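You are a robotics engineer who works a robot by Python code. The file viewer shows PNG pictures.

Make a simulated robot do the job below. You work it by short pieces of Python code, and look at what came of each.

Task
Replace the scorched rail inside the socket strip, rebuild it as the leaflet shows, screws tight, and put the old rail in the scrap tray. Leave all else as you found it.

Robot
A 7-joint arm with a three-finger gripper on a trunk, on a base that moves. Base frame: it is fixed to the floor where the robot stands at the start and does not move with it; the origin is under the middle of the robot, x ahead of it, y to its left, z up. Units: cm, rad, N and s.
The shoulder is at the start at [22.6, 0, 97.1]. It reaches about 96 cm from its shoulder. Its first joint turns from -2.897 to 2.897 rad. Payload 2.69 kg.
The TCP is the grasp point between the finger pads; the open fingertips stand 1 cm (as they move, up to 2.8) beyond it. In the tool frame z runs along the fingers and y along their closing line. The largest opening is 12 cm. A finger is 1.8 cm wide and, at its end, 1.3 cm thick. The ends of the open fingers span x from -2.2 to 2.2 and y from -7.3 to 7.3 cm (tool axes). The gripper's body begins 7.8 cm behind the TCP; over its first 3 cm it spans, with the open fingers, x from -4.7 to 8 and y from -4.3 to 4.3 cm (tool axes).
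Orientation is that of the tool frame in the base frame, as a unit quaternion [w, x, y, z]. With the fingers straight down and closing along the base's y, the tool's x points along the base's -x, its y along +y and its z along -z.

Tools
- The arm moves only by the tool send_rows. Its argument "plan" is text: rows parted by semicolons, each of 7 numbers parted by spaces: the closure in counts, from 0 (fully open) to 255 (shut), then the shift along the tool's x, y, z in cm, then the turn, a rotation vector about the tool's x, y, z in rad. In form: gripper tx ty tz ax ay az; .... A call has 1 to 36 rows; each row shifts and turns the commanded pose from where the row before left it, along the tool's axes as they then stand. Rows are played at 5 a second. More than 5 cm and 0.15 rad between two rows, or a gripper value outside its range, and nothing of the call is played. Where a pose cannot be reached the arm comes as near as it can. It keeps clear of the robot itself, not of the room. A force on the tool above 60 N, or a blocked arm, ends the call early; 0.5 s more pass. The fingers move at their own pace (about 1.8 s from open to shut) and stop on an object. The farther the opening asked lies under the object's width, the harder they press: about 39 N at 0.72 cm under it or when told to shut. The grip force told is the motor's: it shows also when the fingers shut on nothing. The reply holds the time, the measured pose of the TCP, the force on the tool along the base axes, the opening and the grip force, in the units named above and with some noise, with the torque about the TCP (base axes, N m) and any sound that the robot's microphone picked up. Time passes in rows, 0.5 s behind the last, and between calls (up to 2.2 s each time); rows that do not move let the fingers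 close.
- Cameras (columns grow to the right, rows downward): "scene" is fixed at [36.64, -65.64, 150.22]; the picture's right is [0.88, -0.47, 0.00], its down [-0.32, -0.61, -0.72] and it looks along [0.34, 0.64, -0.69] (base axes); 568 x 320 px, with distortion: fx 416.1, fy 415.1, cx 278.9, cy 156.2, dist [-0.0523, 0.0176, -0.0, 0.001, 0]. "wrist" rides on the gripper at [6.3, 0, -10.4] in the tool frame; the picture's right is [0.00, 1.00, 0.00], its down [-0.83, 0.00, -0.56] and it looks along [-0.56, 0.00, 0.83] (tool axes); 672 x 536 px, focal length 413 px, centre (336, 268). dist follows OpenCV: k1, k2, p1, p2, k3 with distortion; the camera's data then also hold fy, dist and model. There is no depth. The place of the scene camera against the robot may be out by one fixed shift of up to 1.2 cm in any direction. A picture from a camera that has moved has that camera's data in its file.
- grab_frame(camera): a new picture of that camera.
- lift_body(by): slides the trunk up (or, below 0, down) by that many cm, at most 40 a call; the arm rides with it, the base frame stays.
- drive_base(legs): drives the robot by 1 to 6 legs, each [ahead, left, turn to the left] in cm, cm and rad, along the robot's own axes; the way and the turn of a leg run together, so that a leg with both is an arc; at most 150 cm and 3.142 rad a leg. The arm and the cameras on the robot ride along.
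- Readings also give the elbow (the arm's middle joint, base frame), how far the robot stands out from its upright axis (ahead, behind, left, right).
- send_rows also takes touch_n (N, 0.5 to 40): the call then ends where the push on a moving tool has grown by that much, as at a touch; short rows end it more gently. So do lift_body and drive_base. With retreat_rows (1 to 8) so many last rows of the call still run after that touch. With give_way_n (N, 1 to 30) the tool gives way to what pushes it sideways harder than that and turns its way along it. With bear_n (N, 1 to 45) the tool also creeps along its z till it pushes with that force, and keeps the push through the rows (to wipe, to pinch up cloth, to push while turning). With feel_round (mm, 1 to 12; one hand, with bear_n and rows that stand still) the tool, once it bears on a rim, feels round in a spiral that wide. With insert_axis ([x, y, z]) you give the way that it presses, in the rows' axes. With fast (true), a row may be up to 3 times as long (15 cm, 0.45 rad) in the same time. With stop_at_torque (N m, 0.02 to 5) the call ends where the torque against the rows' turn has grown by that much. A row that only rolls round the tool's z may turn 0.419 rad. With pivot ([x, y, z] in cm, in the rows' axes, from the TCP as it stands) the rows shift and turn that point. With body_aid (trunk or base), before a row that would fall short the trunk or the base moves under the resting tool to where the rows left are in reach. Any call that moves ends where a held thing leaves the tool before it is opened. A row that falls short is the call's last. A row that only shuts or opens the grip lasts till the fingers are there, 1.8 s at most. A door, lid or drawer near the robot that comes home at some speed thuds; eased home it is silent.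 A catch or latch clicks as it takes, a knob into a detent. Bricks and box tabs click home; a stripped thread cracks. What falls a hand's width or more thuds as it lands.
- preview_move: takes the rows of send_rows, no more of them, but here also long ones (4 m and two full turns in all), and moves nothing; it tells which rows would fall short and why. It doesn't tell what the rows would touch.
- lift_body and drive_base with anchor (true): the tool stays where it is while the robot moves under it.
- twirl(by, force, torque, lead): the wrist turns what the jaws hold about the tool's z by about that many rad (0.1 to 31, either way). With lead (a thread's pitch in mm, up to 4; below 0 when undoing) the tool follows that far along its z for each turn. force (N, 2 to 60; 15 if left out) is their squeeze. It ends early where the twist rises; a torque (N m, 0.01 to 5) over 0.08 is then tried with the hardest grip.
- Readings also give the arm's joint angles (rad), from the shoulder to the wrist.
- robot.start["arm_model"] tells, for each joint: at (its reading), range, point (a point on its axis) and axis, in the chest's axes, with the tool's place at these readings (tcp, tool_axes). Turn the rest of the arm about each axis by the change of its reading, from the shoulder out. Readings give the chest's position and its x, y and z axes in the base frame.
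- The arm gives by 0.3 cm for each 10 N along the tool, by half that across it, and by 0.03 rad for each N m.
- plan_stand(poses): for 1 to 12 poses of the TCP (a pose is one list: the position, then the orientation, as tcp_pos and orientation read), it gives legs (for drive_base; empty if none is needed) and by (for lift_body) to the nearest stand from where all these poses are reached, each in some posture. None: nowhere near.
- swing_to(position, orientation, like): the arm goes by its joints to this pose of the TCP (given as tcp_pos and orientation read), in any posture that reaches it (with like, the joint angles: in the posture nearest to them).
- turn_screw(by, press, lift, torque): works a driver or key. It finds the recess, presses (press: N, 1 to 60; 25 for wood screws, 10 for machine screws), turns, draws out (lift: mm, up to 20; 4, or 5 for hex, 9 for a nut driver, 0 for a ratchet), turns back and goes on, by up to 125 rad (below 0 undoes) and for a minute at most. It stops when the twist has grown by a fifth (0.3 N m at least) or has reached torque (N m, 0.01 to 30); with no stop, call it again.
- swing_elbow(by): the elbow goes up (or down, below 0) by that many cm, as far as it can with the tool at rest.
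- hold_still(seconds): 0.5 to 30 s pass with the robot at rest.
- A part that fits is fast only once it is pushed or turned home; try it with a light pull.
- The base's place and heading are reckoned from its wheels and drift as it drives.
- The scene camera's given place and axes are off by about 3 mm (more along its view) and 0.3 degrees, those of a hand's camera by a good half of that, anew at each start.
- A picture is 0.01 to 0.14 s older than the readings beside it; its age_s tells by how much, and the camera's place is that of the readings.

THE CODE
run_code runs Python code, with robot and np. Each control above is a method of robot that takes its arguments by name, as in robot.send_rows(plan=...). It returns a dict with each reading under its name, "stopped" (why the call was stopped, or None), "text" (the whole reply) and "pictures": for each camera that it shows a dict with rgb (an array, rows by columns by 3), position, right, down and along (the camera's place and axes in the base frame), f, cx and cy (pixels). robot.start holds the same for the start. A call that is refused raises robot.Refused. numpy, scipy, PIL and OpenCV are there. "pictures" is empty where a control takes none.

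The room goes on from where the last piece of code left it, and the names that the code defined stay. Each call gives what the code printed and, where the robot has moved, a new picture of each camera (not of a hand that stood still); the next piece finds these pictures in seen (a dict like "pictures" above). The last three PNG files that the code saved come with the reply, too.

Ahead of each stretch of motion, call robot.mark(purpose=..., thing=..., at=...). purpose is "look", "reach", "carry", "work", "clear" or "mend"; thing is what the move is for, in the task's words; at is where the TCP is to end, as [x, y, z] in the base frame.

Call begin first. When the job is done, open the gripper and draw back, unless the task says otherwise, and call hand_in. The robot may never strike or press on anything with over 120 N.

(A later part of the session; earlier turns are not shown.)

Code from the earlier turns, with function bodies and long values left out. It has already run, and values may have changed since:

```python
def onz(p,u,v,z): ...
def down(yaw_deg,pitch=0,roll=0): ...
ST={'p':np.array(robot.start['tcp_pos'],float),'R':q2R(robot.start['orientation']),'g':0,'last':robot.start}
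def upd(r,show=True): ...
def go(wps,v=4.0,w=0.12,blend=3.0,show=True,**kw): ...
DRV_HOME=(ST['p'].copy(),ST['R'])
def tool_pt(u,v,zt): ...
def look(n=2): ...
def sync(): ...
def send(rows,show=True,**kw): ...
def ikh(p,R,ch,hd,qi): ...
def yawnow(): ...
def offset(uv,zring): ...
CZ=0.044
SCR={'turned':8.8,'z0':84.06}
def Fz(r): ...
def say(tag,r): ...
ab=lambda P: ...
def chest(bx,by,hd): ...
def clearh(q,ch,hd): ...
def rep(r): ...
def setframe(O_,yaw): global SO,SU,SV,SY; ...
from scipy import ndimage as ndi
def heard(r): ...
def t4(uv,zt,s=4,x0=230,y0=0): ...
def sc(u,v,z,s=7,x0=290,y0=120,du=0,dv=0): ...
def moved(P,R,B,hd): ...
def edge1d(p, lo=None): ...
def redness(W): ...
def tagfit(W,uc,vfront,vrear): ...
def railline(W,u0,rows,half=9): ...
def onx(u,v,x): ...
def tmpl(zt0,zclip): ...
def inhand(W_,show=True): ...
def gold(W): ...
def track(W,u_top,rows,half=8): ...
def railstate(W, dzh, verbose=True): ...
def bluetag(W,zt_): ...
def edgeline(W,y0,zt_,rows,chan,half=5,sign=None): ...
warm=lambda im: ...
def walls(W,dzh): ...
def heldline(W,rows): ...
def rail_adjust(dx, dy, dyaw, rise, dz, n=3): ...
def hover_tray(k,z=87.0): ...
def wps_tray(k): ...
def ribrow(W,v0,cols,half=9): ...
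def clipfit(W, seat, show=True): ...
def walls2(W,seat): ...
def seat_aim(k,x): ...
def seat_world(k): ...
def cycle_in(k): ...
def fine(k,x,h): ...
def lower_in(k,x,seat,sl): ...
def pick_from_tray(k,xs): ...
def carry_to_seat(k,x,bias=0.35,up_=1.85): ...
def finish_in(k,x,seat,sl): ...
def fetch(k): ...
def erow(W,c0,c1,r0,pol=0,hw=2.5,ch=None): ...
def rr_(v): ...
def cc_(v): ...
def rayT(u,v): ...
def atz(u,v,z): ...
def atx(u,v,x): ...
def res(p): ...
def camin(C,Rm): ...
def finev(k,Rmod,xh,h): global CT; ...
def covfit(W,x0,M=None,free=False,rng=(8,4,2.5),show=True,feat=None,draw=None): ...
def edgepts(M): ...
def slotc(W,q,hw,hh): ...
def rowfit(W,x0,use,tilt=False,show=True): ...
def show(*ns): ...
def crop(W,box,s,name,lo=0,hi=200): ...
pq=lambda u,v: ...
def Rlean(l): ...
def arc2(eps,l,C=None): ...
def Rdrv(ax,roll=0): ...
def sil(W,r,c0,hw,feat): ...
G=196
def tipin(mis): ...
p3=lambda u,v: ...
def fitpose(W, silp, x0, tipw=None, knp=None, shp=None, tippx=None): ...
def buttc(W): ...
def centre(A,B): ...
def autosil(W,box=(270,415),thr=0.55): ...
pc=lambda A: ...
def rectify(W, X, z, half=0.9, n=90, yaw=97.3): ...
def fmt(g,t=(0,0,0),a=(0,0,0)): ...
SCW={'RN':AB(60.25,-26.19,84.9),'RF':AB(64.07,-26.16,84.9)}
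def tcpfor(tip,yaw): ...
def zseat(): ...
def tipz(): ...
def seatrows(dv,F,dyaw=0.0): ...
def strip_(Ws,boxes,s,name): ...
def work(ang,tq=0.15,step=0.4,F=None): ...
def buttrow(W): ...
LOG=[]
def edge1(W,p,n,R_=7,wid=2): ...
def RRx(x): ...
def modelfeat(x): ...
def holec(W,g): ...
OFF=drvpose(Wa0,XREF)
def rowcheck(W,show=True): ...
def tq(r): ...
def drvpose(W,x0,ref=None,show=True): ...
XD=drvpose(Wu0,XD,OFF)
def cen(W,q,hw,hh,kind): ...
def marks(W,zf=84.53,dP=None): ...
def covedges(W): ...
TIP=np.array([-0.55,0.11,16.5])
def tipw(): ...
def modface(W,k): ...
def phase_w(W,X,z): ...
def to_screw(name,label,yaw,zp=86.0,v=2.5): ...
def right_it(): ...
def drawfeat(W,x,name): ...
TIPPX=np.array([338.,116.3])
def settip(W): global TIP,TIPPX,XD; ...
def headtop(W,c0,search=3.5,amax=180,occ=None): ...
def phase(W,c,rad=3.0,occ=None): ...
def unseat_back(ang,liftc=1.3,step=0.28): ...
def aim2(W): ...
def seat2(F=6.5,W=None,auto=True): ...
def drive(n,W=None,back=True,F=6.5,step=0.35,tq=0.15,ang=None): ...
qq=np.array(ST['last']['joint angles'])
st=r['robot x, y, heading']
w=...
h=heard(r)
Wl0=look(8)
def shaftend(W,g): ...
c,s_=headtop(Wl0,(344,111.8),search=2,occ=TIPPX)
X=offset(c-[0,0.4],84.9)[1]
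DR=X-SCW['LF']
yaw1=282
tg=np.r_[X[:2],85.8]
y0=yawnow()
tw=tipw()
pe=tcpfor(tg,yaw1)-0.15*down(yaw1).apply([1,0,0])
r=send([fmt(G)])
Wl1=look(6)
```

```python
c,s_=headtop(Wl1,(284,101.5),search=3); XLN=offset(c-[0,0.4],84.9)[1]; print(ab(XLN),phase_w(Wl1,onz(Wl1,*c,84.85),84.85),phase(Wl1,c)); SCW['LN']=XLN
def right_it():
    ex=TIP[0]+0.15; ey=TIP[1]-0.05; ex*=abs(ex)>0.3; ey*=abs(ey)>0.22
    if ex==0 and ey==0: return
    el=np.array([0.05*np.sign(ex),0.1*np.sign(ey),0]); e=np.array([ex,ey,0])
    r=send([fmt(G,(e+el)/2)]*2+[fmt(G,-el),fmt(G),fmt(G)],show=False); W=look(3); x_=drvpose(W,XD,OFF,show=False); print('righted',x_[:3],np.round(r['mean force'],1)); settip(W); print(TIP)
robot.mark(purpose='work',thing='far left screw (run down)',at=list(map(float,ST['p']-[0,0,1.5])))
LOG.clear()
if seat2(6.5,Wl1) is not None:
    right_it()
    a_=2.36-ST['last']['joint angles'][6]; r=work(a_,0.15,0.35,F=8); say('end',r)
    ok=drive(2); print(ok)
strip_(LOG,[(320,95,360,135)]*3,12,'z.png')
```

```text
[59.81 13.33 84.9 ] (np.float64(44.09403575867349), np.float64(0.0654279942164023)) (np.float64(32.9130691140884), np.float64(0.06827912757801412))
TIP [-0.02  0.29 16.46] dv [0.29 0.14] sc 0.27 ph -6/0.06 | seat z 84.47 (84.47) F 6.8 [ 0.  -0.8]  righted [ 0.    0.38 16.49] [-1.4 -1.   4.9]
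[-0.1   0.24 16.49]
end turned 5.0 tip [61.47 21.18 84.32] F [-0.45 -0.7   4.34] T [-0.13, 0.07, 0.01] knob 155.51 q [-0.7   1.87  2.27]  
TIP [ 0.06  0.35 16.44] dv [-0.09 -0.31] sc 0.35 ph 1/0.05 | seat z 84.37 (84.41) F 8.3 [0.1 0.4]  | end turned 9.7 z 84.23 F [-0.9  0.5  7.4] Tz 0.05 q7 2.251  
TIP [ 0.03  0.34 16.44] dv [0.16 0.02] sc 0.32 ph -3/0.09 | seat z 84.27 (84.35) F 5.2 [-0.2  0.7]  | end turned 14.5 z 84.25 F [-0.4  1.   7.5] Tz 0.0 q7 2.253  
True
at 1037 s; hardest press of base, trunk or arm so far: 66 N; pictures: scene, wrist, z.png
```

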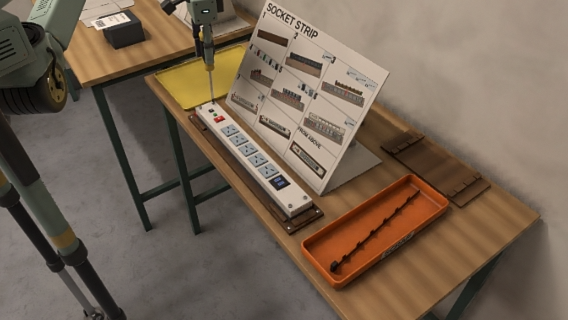

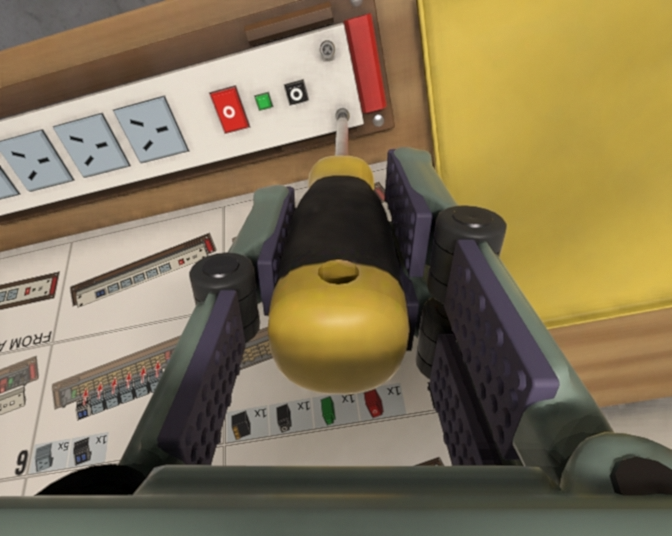

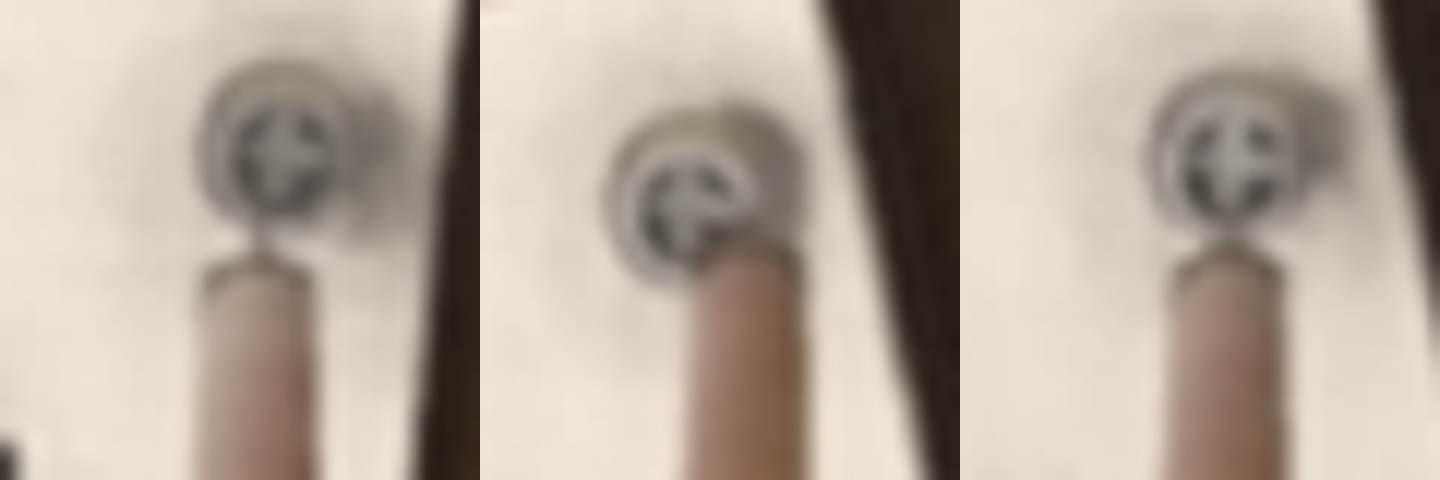

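```python
LOG.clear(); ok=drive(3,tq=0.11)
if ok is True: ok=drive(1,F=7.5,step=0.17,tq=0.09,ang=5.2)
print(ok); strip_(LOG,[(320,95,360,135)]*4,10,'z.png')
```

```text
TIP [ 0.01  0.35 16.44] dv [ 0.17 -0.03] sc 0.36 ph -2/0.07 | seat z 84.25 (84.29) F 7.8 [-0.3  0.3]  | end turned 19.2 z 84.20 F [-0.5  0.9  5.6] Tz -0.03 q7 2.262  
TIP [ 0.    0.35 16.44] dv [0.18 0.04] sc 0.30 ph -1/0.10 | seat z 84.25 (84.24) F 5.6 [-0.7 -0.3]  | end turned 23.9 z 84.04 F [-0.8  0.8  7.7] Tz 0.02 q7 2.248  
TIP [ 0.    0.35 16.43] dv [ 0.13 -0.05] sc 0.37 ph 1/0.08 | seat z 84.16 (84.18) F 6.0 [-0.5 -0.1]  | end turned 28.6 z 84.04 F [-0.8  0.8  7.5] Tz 0.04 q7 2.253  
TIP [-0.03  0.35 16.42] dv [0.23 0.07] sc 0.29 ph 2/0.08 | seat z 84.05 (84.12) F 8.3 [-0.1  0.2]  | end turned 31.8 z 84.03 F [ 0.1 -0.1  0.1] Tz 0.0 q7 0.829 stopped in row 21: the torque grew by the amount asked; the commanded pose is now the measured one 
stop
at 1078 s; hardest press of base, trunk or arm so far: 66 N; pictures: scene, wrist, z.png
```

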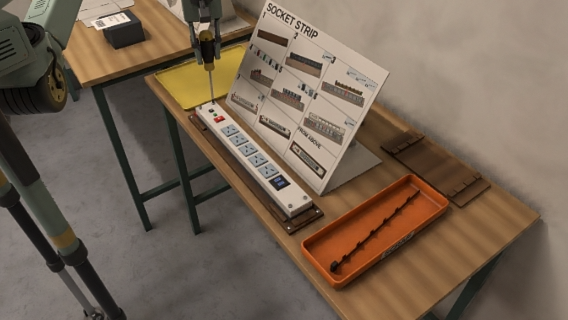

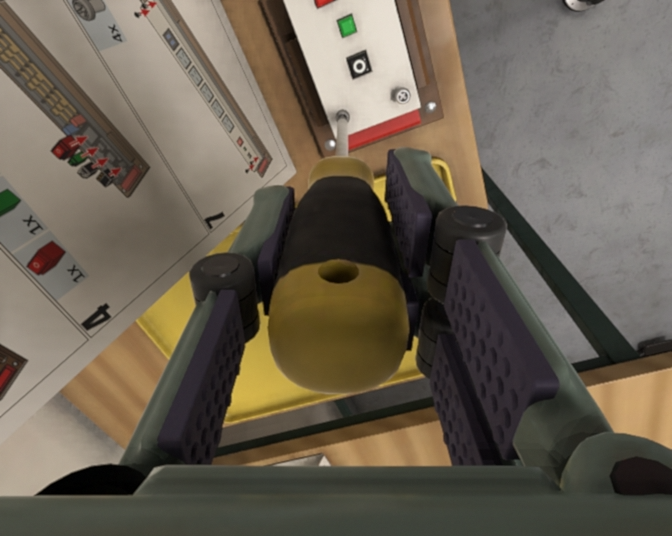

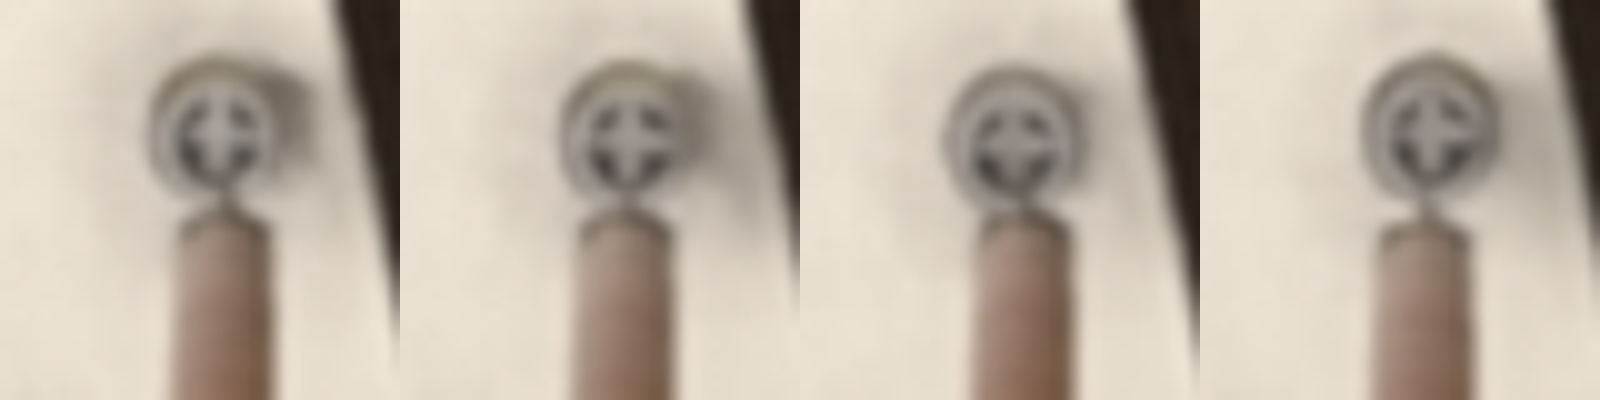

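```python
SCW['LF']=tipw(); PHASE={'LF':yawnow()}
W=look(6); c,s_=headtop(W,(401,95),search=3); print(phase_w(W,onz(W,*c,84.85),84.85),ab(offset(c-[0,0.4],84.9)[1]),ab(SCW['LN']),ab(SCW['LF']),PHASE)
SCR.update(turned=0,z0=84.06)
Wl2=to_screw('LN','near left screw',225,v=2.0)
strip_([Wl2],[(320,95,360,135)],16,'z.png')
```

```text
(np.float64(42.68328692510812), np.float64(0.09032905146583026)) [59.74 13.3  84.9 ] [59.81 13.33 84.9 ] [63.56 13.3  84.03] {'LF': np.float64(77.18962006989051)}
t 1083.6 ab [ 59.62  13.68 102.46] ypr [-135.05    0.03   -0.28] F [-0.57 -0.52 -0.83] T [0.01, 0.0, 0.01] w 3.07 gf 15.7 q [-0.84  1.99  2.14  1.69 -1.74] 
[]
TIP [-0.05  0.36 16.42] [342.03 116.47]
[-0.09  0.19 -0.  ] sc 0.47 (np.float64(1.6194433219455444), np.float64(0.08907169060916932))
at 1084 s; hardest press of base, trunk or arm so far: 66 N; pictures: scene, wrist, z.png
```

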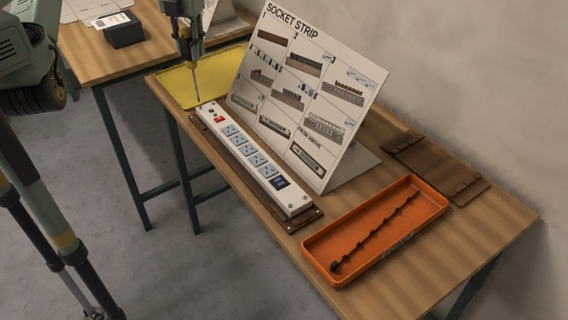

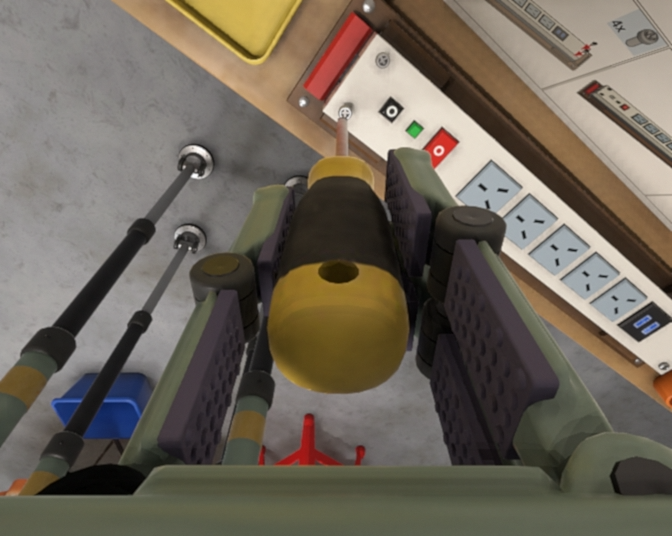

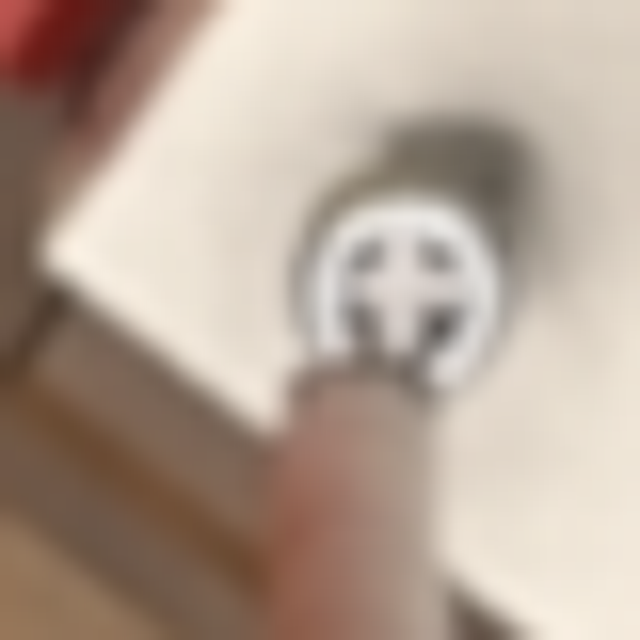

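```python
robot.mark(purpose='work',thing='near left screw (run down)',at=list(map(float,ST['p']-[0,0,1.8])))
LOG.clear(); ok=drive(6,W=Wl2,back=False,tq=0.11)
if ok is True: ok=drive(1,F=7.5,step=0.17,tq=0.09,ang=5.2)
print(ok); strip_(LOG,[(322,95,358,135)]*7,7,'z.png')
```

```text
TIP [-0.06  0.36 16.42] dv [-0.09  0.18] sc 0.48 ph 2/0.09 | seat z 84.48 (84.47) F 7.9 [-0.4  0.2]  | end turned 4.1 z 84.46 F [-0.6  1.6  5.3] Tz -0.02 q7 2.262  
TIP [-0.06  0.34 16.43] dv [0.18 0.  ] sc 0.37 ph 0/0.11 | seat z 84.41 (84.42) F 7.3 [-0.3  0.2]  | end turned 8.8 z 84.36 F [-0.1  0.7  7.5] Tz 0.04 q7 2.258  
TIP [-0.07  0.34 16.43] dv [0.13 0.05] sc 0.34 ph 0/0.11 | seat z 84.26 (84.36) F 8.5 [-0.3  0.3]  | end turned 13.5 z 84.29 F [-0.7  0.8  6.5] Tz 0.0 q7 2.262  
TIP [-0.06  0.34 16.43] dv [0.21 0.02] sc 0.39 ph 3/0.08 | seat z 84.28 (84.30) F 5.5 [-0.9  0.4]  | end turned 18.2 z 84.19 F [-0.6 -0.6  8. ] Tz 0.02 q7 2.253  
TIP [-0.07  0.33 16.43] dv [0.13 0.02] sc 0.37 ph 3/0.11 | seat z 84.14 (84.25) F 6.0 [-0.3 -0. ]  | end turned 23.0 z 84.08 F [-0.9  0.2  5.9] Tz 0.06 q7 2.276  
TIP [-0.01  0.33 16.42] dv [ 0.17 -0.1 ] sc 0.45 ph 4/0.09 | seat z 84.16 (84.19) F 3.3 [-0.2 -0.5]  | end turned 27.7 z 84.03 F [-0.5  0.2  8.3] Tz 0.01 q7 2.257  
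TIP [-0.01  0.33 16.42] dv [0.08 0.04] sc 0.38 ph 5/0.09 | seat z 84.05 (84.13) F 8.5 [-0.6 -0. ]  | end turned 32.0 z 83.95 F [-0.8  0.7 -0.9] Tz 0.0 q7 1.963 stopped in row 28: the torque grew by the amount asked; the commanded pose is now the measured one 
stop
at 1150 s; hardest press of base, trunk or arm so far: 66 N; pictures: scene, wrist, z.png
```

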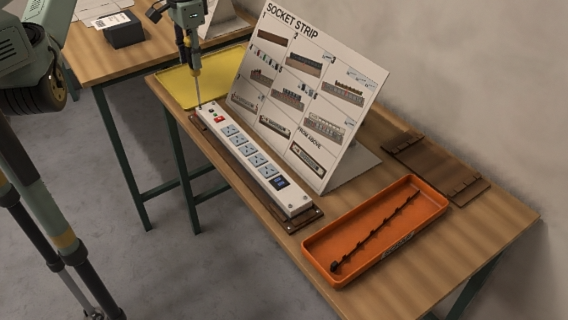

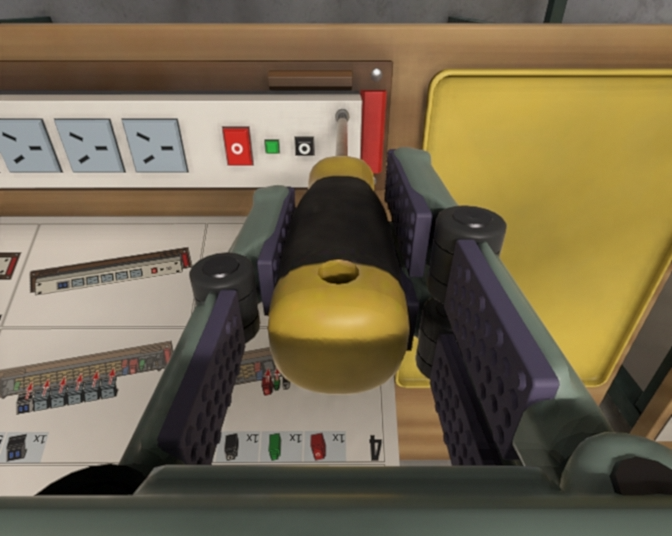

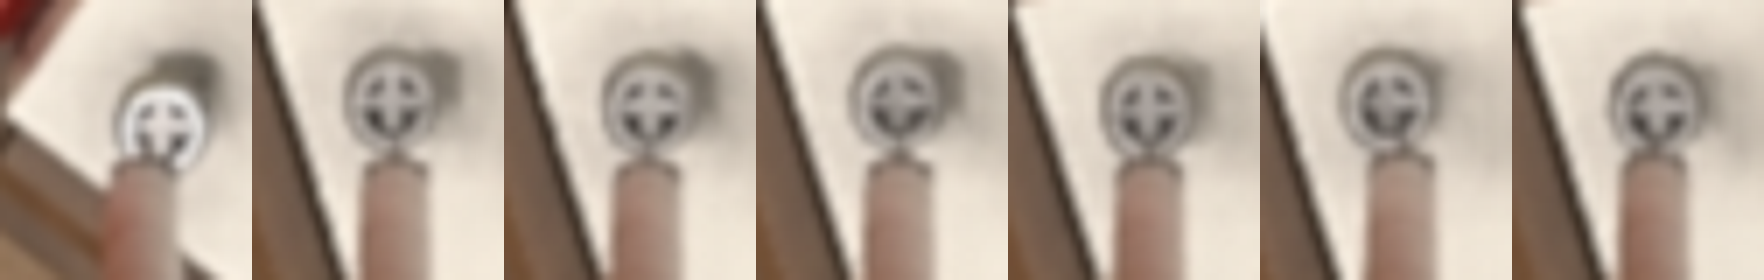

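```python
SCW['LN']=tipw(); PHASE['LN']=yawnow(); print(PHASE)
SCR.update(turned=34,z0=84.04)
Wf0=to_screw('RN','near right screw',119,zp=86.6,v=3.5)
strip_([Wf0],[(322,95,362,135)],16,'z.png')
```

```text
{'LF': np.float64(77.18962006989051), 'LN': np.float64(7.882459087176115)}
t 1154.1 ab [ 60.57 -26.79 102.1 ] ypr [119.15   0.04  -0.03] F [-0.31 -0.12 -1.15] T [-0.03, 0.0, -0.03] w 3.07 gf 15.8 q [ 0.43  1.99  1.46  1.72 -0.4 ] 
[]
TIP [ 0.06  0.33 16.41] [341.66 114.59]
[-0.12 -0.1  -0.  ] sc 0.17 (np.float64(-30.914658632061894), np.float64(0.07943230730072451))
at 1154 s; hardest press of base, trunk or arm so far: 66 N; pictures: scene, wrist, z.png
```

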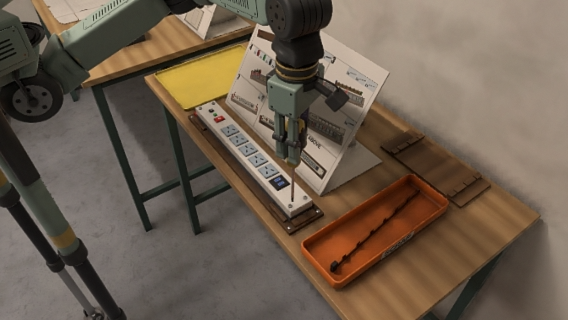

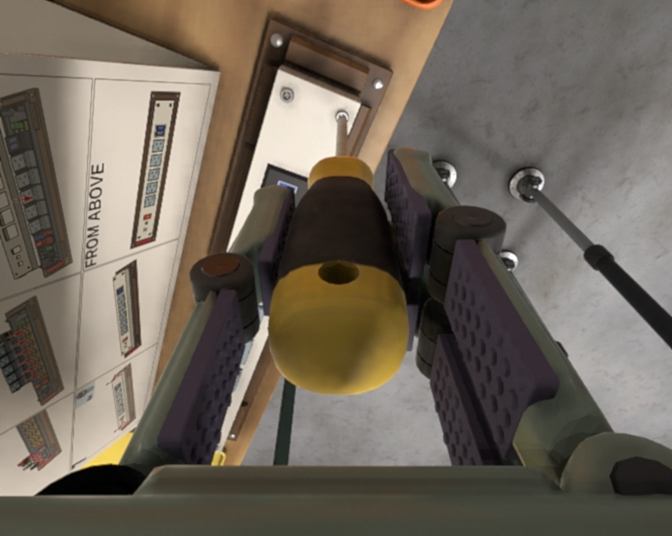

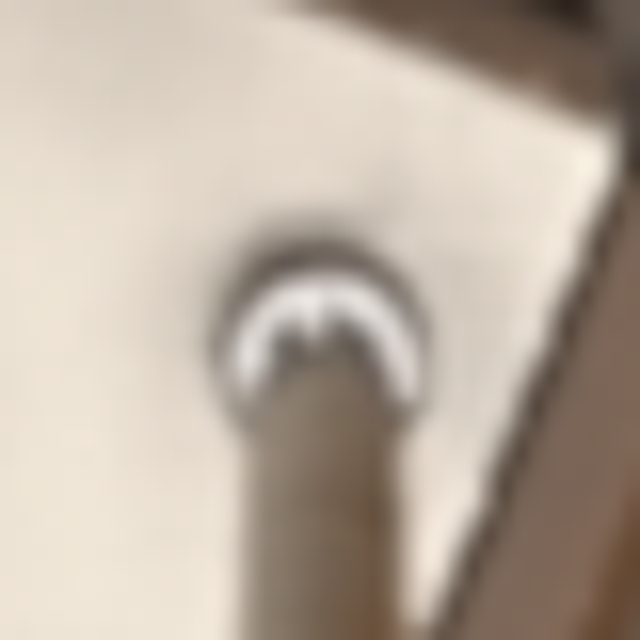

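```python
t_=tool_pt(341.7,115.6,16.16); TIP=np.array([t_[0],t_[1],16.41]); TIPPX=np.array([341.7,115.6])
dv,X,tip=offset((341.85,117.8),84.47); print(dv,tip,zseat())
robot.mark(purpose='work',thing='near right screw (tighten)',at=list(map(float,ST['p']-[0,0,1.6])))
r=send(seatrows(dv,9,0.03),show=False,pivot=list(TIP)); print('seat z %.2f F %.1f'%(tipz(),Fz(r)),r['mean force'],heard(r))
W=look(3); strip_([Wf0,W],[(322,95,362,135)]*2,14,'z.png')
```

```text
[-0.49  0.03 -0.  ] [ 63.2  -19.05  85.69] 84.04
seat z 84.07 F 7.5 [0.74, -0.17, 6.84] []
at 1156 s; hardest press of base, trunk or arm so far: 66 N; pictures: scene, wrist, z.png
```

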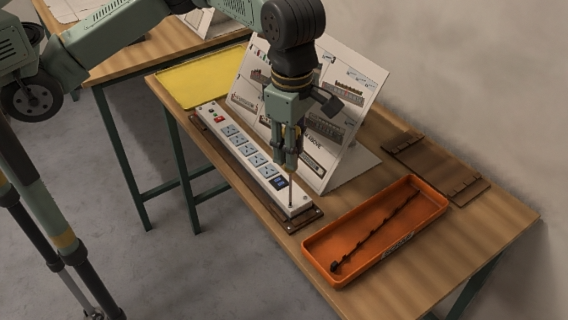

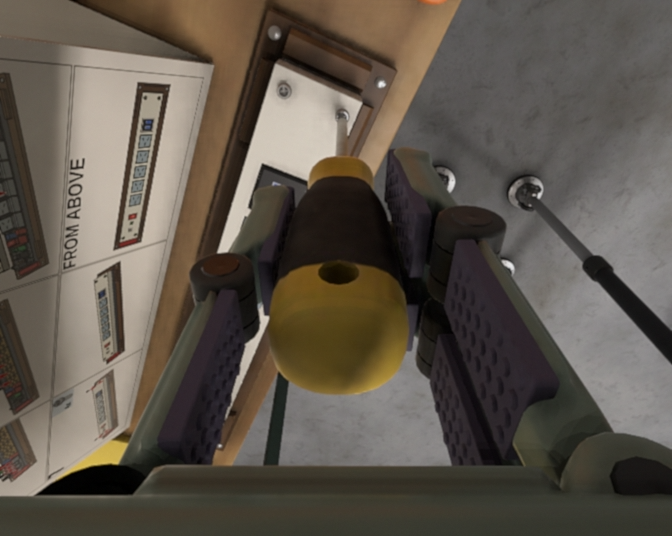

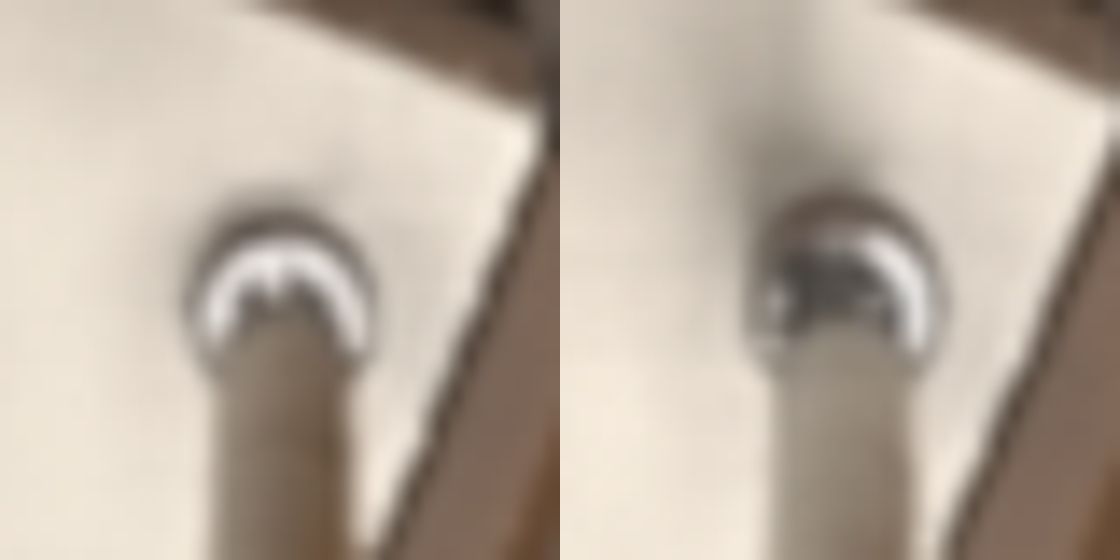

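```python
def snug(ang,tq,F=12,step=0.1):
    dF=CZ*(F-Fz(ST['last'])); n=int(np.ceil(ang/step)); q0_=ST['last']['joint angles'][6]
    r=send([fmt(G,(0,0,(dF/3 if i<3 else 0)+0.0012),(0,0,ang/n)) for i in range(n)]+[fmt(G)]*2,show=False,pivot=list(TIP),stop_at_torque=tq)
    print('turned %.2f z %.2f F %.1f'%(r['joint angles'][6]-q0_,tipz(),Fz(r)),'T',r['torque'],'q7',r['joint angles'][6],'STOP' if r['stopped'] else '',heard(r)); return r
r=snug(1.2,0.26)
if not r['stopped'] and not heard(r): r=snug(1.5,max(0.06,0.29-r['torque'][2]),F=14,step=0.08)
```

```text
turned 1.16 z 84.06 F 11.3 T [0.07, -0.04, 0.14] q7 0.716  []
turned 1.09 z 84.03 F 0.9 T [0.03, -0.01, 0.02] q7 1.806 STOP []
at 1166 s; hardest press of base, trunk or arm so far: 66 N; pictures: scene, wrist
```

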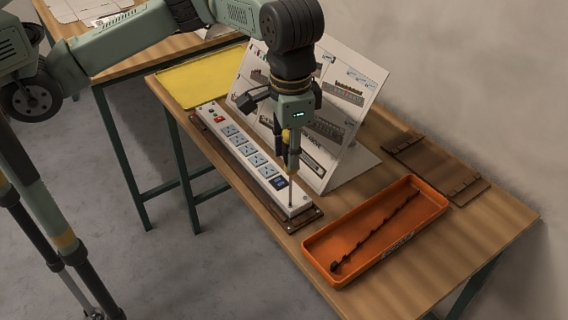

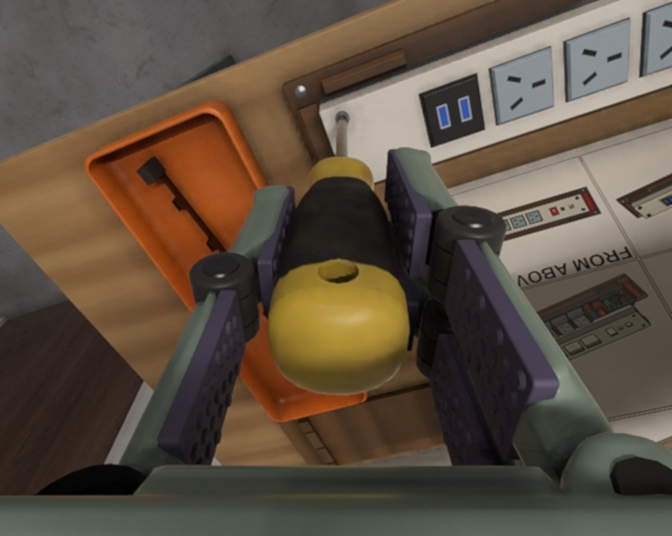

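```python
r=send([fmt(G,(0,0,0.35)),fmt(G,(0,0,0.35))],show=False)
r=snug(0.5,0.37,F=15,step=0.06)
SCW['RN']=tipw(); FINAL={'RN':(r['torque'][2],bool(r['stopped']))}
SCW['RF']=SCW['RN']+3.8*SU
if not heard(r):
    if not r['stopped']: send([fmt(G,a=(0,0,-0.04))],show=False,pivot=list(TIP))
    def to_screw(name,label,yaw,zp=85.9,v=2.5):
        tw=tipw(); y0=yawnow(); tg=np.r_[SCW[name][:2],zseat()+1.4]-0.15*down(yaw).apply([1,0,0]); upz=0.5+CZ*max(0,Fz(ST['last']))
        robot.mark(purpose='reach',thing=label,at=list(map(float,tcpfor(tg-[0,0,1.4],yaw))))
        send([fmt(G,(0,0,-upz*0.4)),fmt(G,(0,0,-upz*0.6))],show=False); tw=tipw()
        dy=yaw-y0; zp=max(zp,tg[2]); w=[(tcpfor(np.r_[tw[:2],zp],y0+np.clip(dy,-6,6)),down(y0+np.clip(dy,-6,6)),G)]
        for f in (0.35,0.7): w.append((tcpfor(np.r_[tw[:2]+(tg-tw)[:2]*f,zp],y0+dy*f),down(y0+dy*f),G))
        w.append((tcpfor(tg,yaw),down(yaw),G))
        r=go(w,v=v,w=0.14,blend=0.8,show=False); h=heard(r); r=send([fmt(G)]); print(h)
        W=look(5); q=settip(W); print('TIP',TIP,q); o=aim2(W); print(o[0],o[1],'sc %.2f'%o[2],o[3]); return W
    Wf1=to_screw('RF','far right screw',128)
    strip_([Wf1],[(322,95,362,135)],16,'z.png')
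```

```text
turned 0.44 z 84.05 F 0.8 T [0.03, -0.05, 0.0] q7 2.251 STOP []
t 1176.1 ab [ 64.04 -25.85 101.8 ] ypr [127.94   0.02   0.28] F [ 0.65  0.03 -0.46] T [0.01, -0.03, 0.0] w 3.07 gf 15.5 q [ 0.41  2.02  1.39  1.69 -0.44] 
[]
TIP [-0.12  0.36 16.43] [341.98 117.46]
[ 0.5  -0.01  0.  ] [341.65 104.81] sc 0.44 (np.float64(-1.1547839746052806), np.float64(0.10932242644627516))
at 1176 s; hardest press of base, trunk or arm so far: 66 N; pictures: scene, wrist, z.png
```

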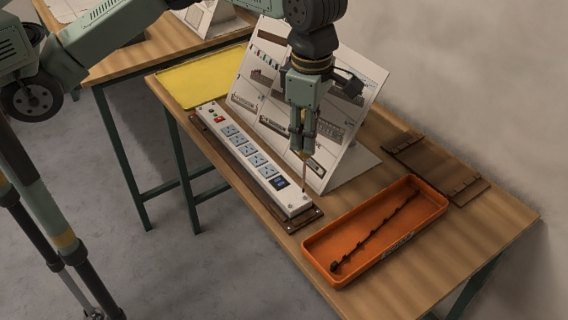

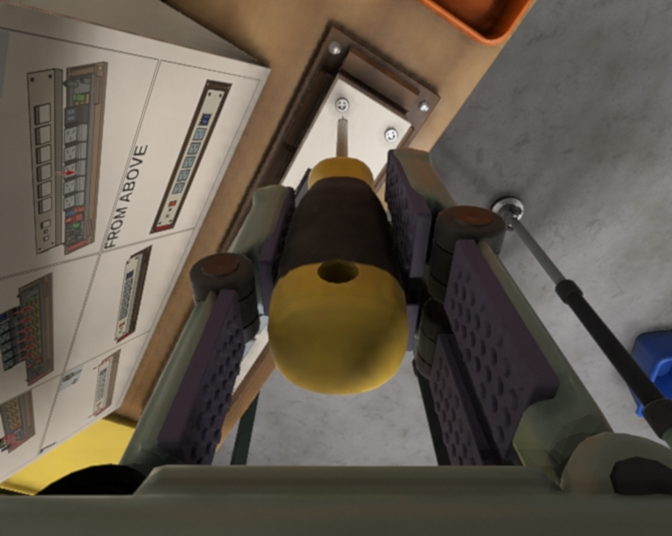

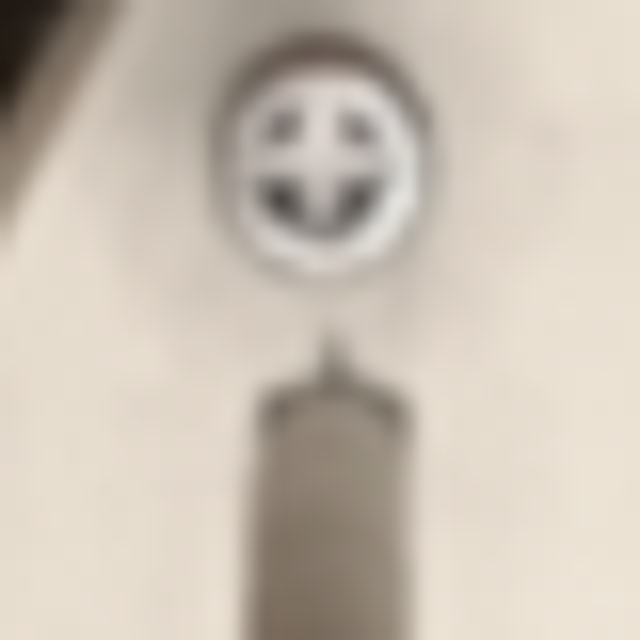

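```python
def final(name,label,W,target=0.35):
    robot.mark(purpose='work',thing=label+' (tighten)',at=list(map(float,ST['p']-[0,0,1.4])))
    if seat2(9,W) is None: return False
    print()
    r=snug(0.9,0.3)
    if r['stopped'] or heard(r): return False
    r=snug(1.6,max(0.08,target-r['torque'][2]),F=15,step=0.08)
    SCW[name]=tipw(); FINAL[name]=(r['torque'][2],bool(r['stopped']))
    return bool(r['stopped']) and not heard(r)
ok=final('RF','far right screw',Wf1); print(ok)
```

```text
TIP [-0.11  0.36 16.43] dv [ 0.5  -0.01] sc 0.44 ph -1/0.11 | seat z 83.90 (84.04) F 6.6 [0.1 0.3]  
turned 0.86 z 83.99 F 13.6 T [0.1, 0.08, 0.15] q7 0.419  []
turned 1.36 z 84.00 F 3.5 T [0.05, -0.07, 0.01] q7 1.78 STOP []
True
at 1188 s; hardest press of base, trunk or arm so far: 66 N; pictures: scene, wrist
```

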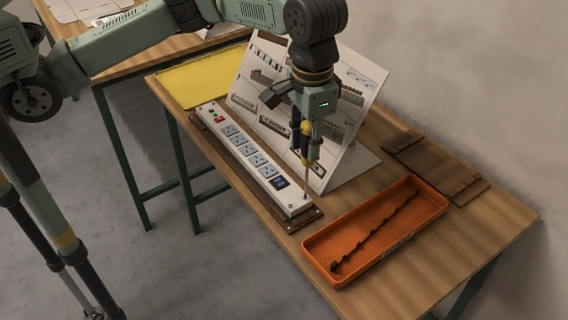

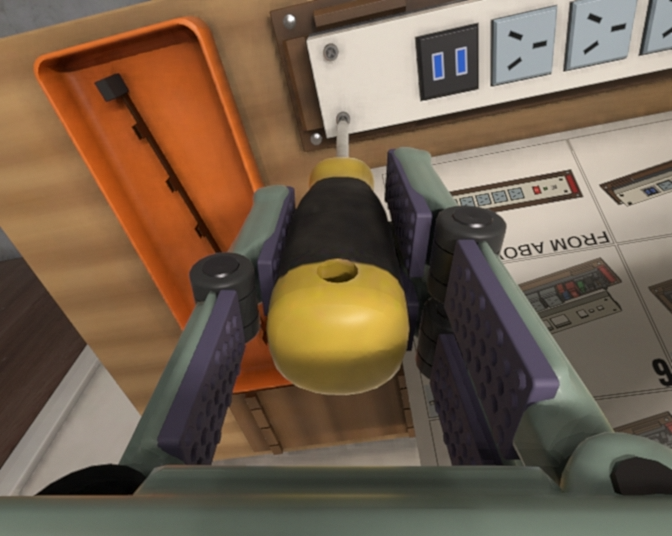

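```python
Wf2=to_screw('LF','far left screw',170,zp=86.6,v=3.5)
strip_([Wf2],[(322,95,362,135)],16,'z.png')
```

```text
t 1194.1 ab [ 63.72  13.77 101.97] ypr [170.14  -0.13  -0.19] F [ 0.03  0.29 -0.53] T [0.03, 0.01, -0.02] w 3.07 gf 15.6 q [-0.76  1.99  2.03  1.69 -0.72] 
[]
TIP [-0.16  0.38 16.39] [342.34 118.43]
[ 0.18  0.31 -0.  ] [346.97 110.17] sc 0.40 (np.float64(-3.3266240328533185), np.float64(0.0855825588460111))
at 1194 s; hardest press of base, trunk or arm so far: 66 N; pictures: scene, wrist, z.png
```

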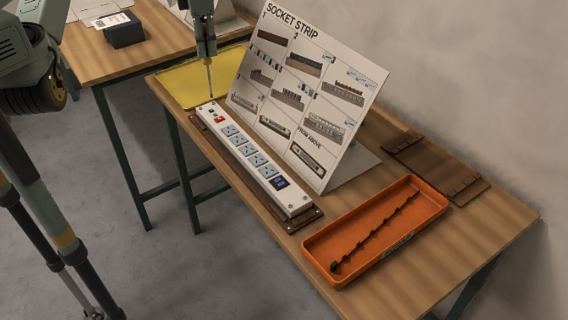

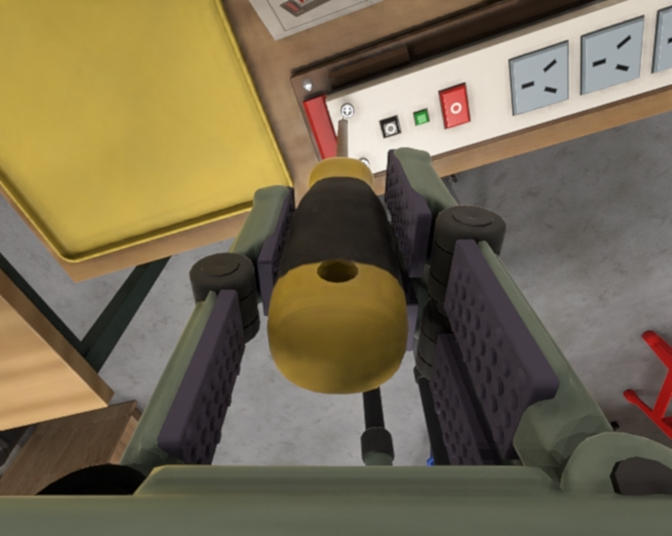

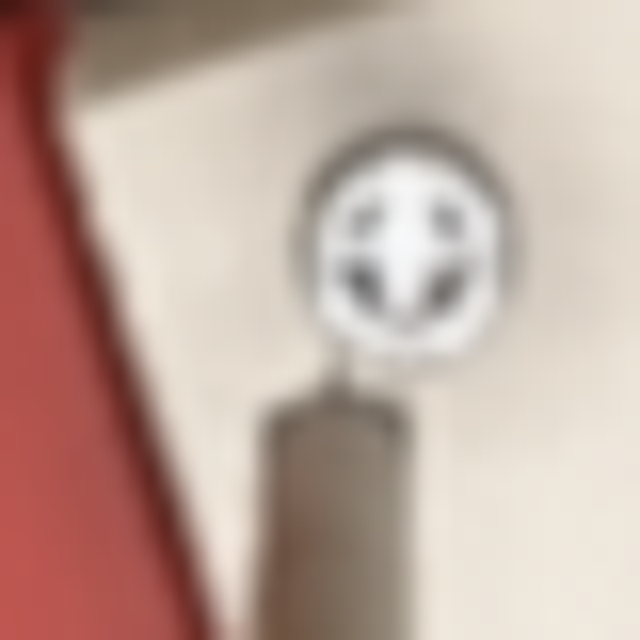

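```python
print(ST.keys() if hasattr(ST,'keys') else ST)
print(tipw(), yawnow())
print(FINAL)
```

```text
dict_keys(['p', 'R', 'g', 'last', 'cmd'])
[61.2  21.47 85.58] 170.1378424660413
{'RN': (0.0, True), 'RF': (0.01, True)}
at 1194 s; hardest press of base, trunk or arm so far: 66 N; pictures: none, as the robot has not moved
```

```python
ok=final('LF','far left screw',Wf2); print(ok, FINAL)
```

```text
TIP [-0.17  0.38 16.39] dv [0.18 0.31] sc 0.40 ph -3/0.08 | seat z 83.99 (84.04) F 9.8 [-0.1  1.3]  
turned 0.84 z 84.02 F 13.0 T [-0.01, 0.11, 0.16] q7 0.099  []
turned 1.40 z 84.04 F -0.1 T [-0.01, 0.02, -0.03] q7 1.503 STOP []
True {'RN': (0.0, True), 'RF': (0.01, True), 'LF': (-0.03, True)}
at 1205 s; hardest press of base, trunk or arm so far: 66 N; pictures: scene, wrist
```

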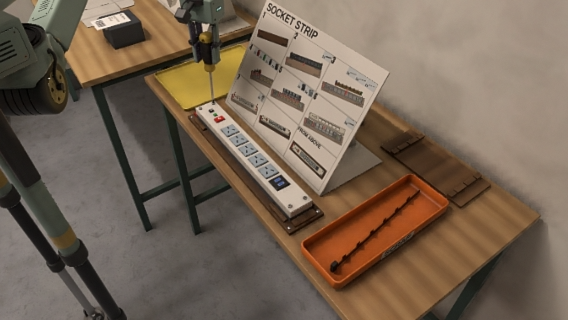

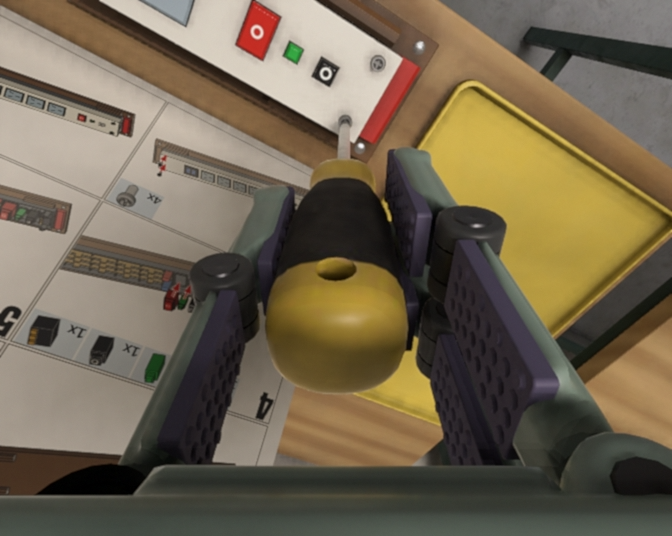

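```python
print(ST['last']['text']); print(yawnow(), tipw())
```

```text
time_s: 1204.6
tcp_pos: [61.43, 20.54, 100.45]
orientation: [-0.004, -0.316, 0.949, 0.006]
wrist_force: [-0.7, -0.4, -0.8]
torque: [-0.01, 0.02, -0.03]
gripper_width: 3.12
grip_force: 15.1
joint angles: [-0.679, 1.855, 1.166, 2.051, 1.119, 1.791, 1.503]
elbow: [39.8, 47.79, 114.83]
joints allow a turn about the tool's z of: [1.571, -4.538]
trunk travel left (down, up): [-61.5, -0.2]
robot x, y, heading: [3.5, 7.32, 0.481]
stands out: [62.5, 30.6, 30.6, 30.6]
chest position: [14.46, 13.21, 103.55]
chest axes: [[0.8864, 0.4628, 0.0001], [-0.4628, 0.8864, -0.0001], [-0.0002, 0.0001, 1.0]]
hardest press of base, trunk or arm so far: 66 N
stops so far: 1
stopped in row 20: the torque grew by the amount asked; the commanded pose is now the measured one
36.9687568326281 [61.29 21.02 84.04]
at 1205 s; hardest press of base, trunk or arm so far: 66 N; pictures: none, as the robot has not moved
```

```python
Wf3=to_screw('LN','near left screw',101); print(ST['last']['joint angles'])
crop(Wf3,(290,70,400,170),6,'c.png')
```

```text
t 1208.7 ab [ 60.11  13.38 101.9 ] ypr [100.97   0.13  -0.07] F [-0.15  0.6  -0.54] T [0.03, 0.0, -0.04] w 3.12 gf 15.8 q [-0.81  1.95  2.14  1.71  0.4 ] 
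[]
TIP [-0.36  0.47 16.36] [343.79 121.74]
[ 0.46 -0.02  0.  ] [343.27 109.01] sc 0.43 (np.float64(-1.8588141465432562), np.float64(0.08848196761323311))
[-0.812, 1.948, 1.122, 2.143, 1.011, 1.707, 0.403]
at 1209 s; hardest press of base, trunk or arm so far: 66 N; pictures: scene, wrist, c.png
```

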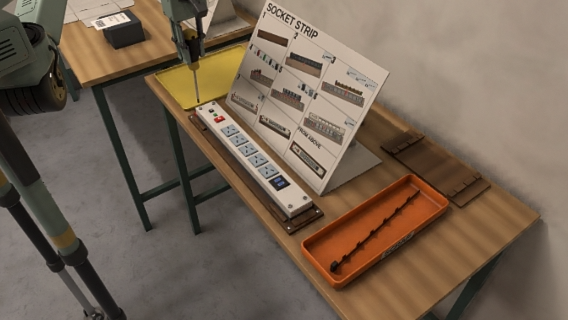

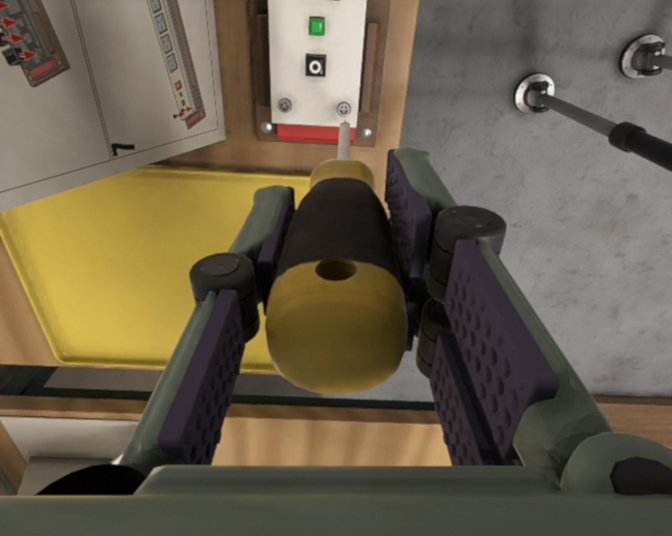

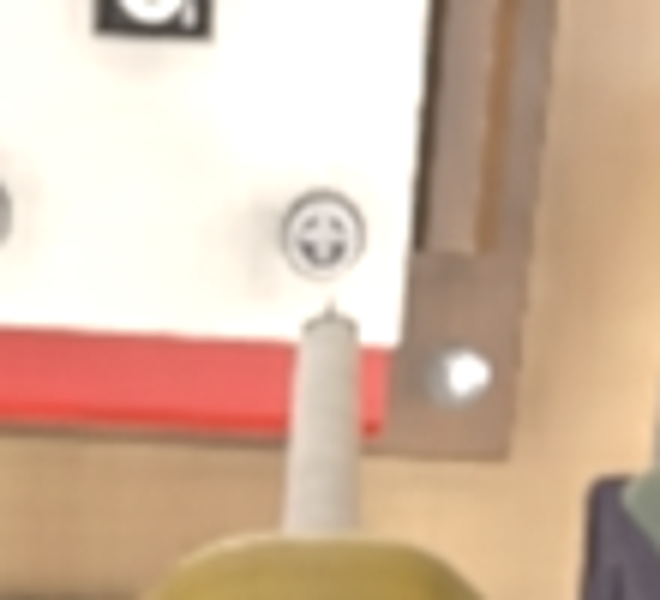

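```python
ok=final('LN','near left screw',Wf3); print(ok, FINAL); print(ST['last']['text'])
```

```text
TIP [-0.36  0.47 16.34] dv [ 0.46 -0.02] sc 0.43 ph -2/0.09 | seat z 84.06 (84.04) F 13.5 [-0.2 -0.4]  
turned 0.82 z 84.04 F 11.0 T [-0.07, 0.08, 0.14] q7 1.21  []
turned 1.46 z 84.06 F 0.8 T [0.03, -0.03, 0.01] q7 2.67 STOP []
True {'RN': (0.0, True), 'RF': (0.01, True), 'LF': (-0.03, True), 'LN': (0.01, True)}
time_s: 1220.0
tcp_pos: [56.85, 20.52, 100.33]
orientation: [0.003, 0.304, 0.953, 0.002]
wrist_force: [-0.2, -0.1, 0.1]
torque: [0.03, -0.03, 0.01]
gripper_width: 3.12
grip_force: 15.4
joint angles: [-0.747, 1.787, 1.07, 2.199, 1.094, 1.826, 2.67]
elbow: [37.93, 49.8, 113.29]
joints allow a turn about the tool's z of: [0.349, -5.76]
trunk travel left (down, up): [-61.6, -0.3]
robot x, y, heading: [3.49, 7.32, 0.481]
stands out: [59.5, 30.6, 30.6, 30.6]
chest position: [14.6, 13.34, 103.84]
chest axes: [[0.8865, 0.4628, 0.0001], [-0.4628, 0.8865, 0.0001], [-0.0001, -0.0001, 1.0]]
hardest press of base, trunk or arm so far: 66 N
stops so far: 1
stopped in row 20: the torque grew by the amount asked; the commanded pose is now the measured one
at 1220 s; hardest press of base, trunk or arm so far: 66 N; pictures: scene, wrist
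```

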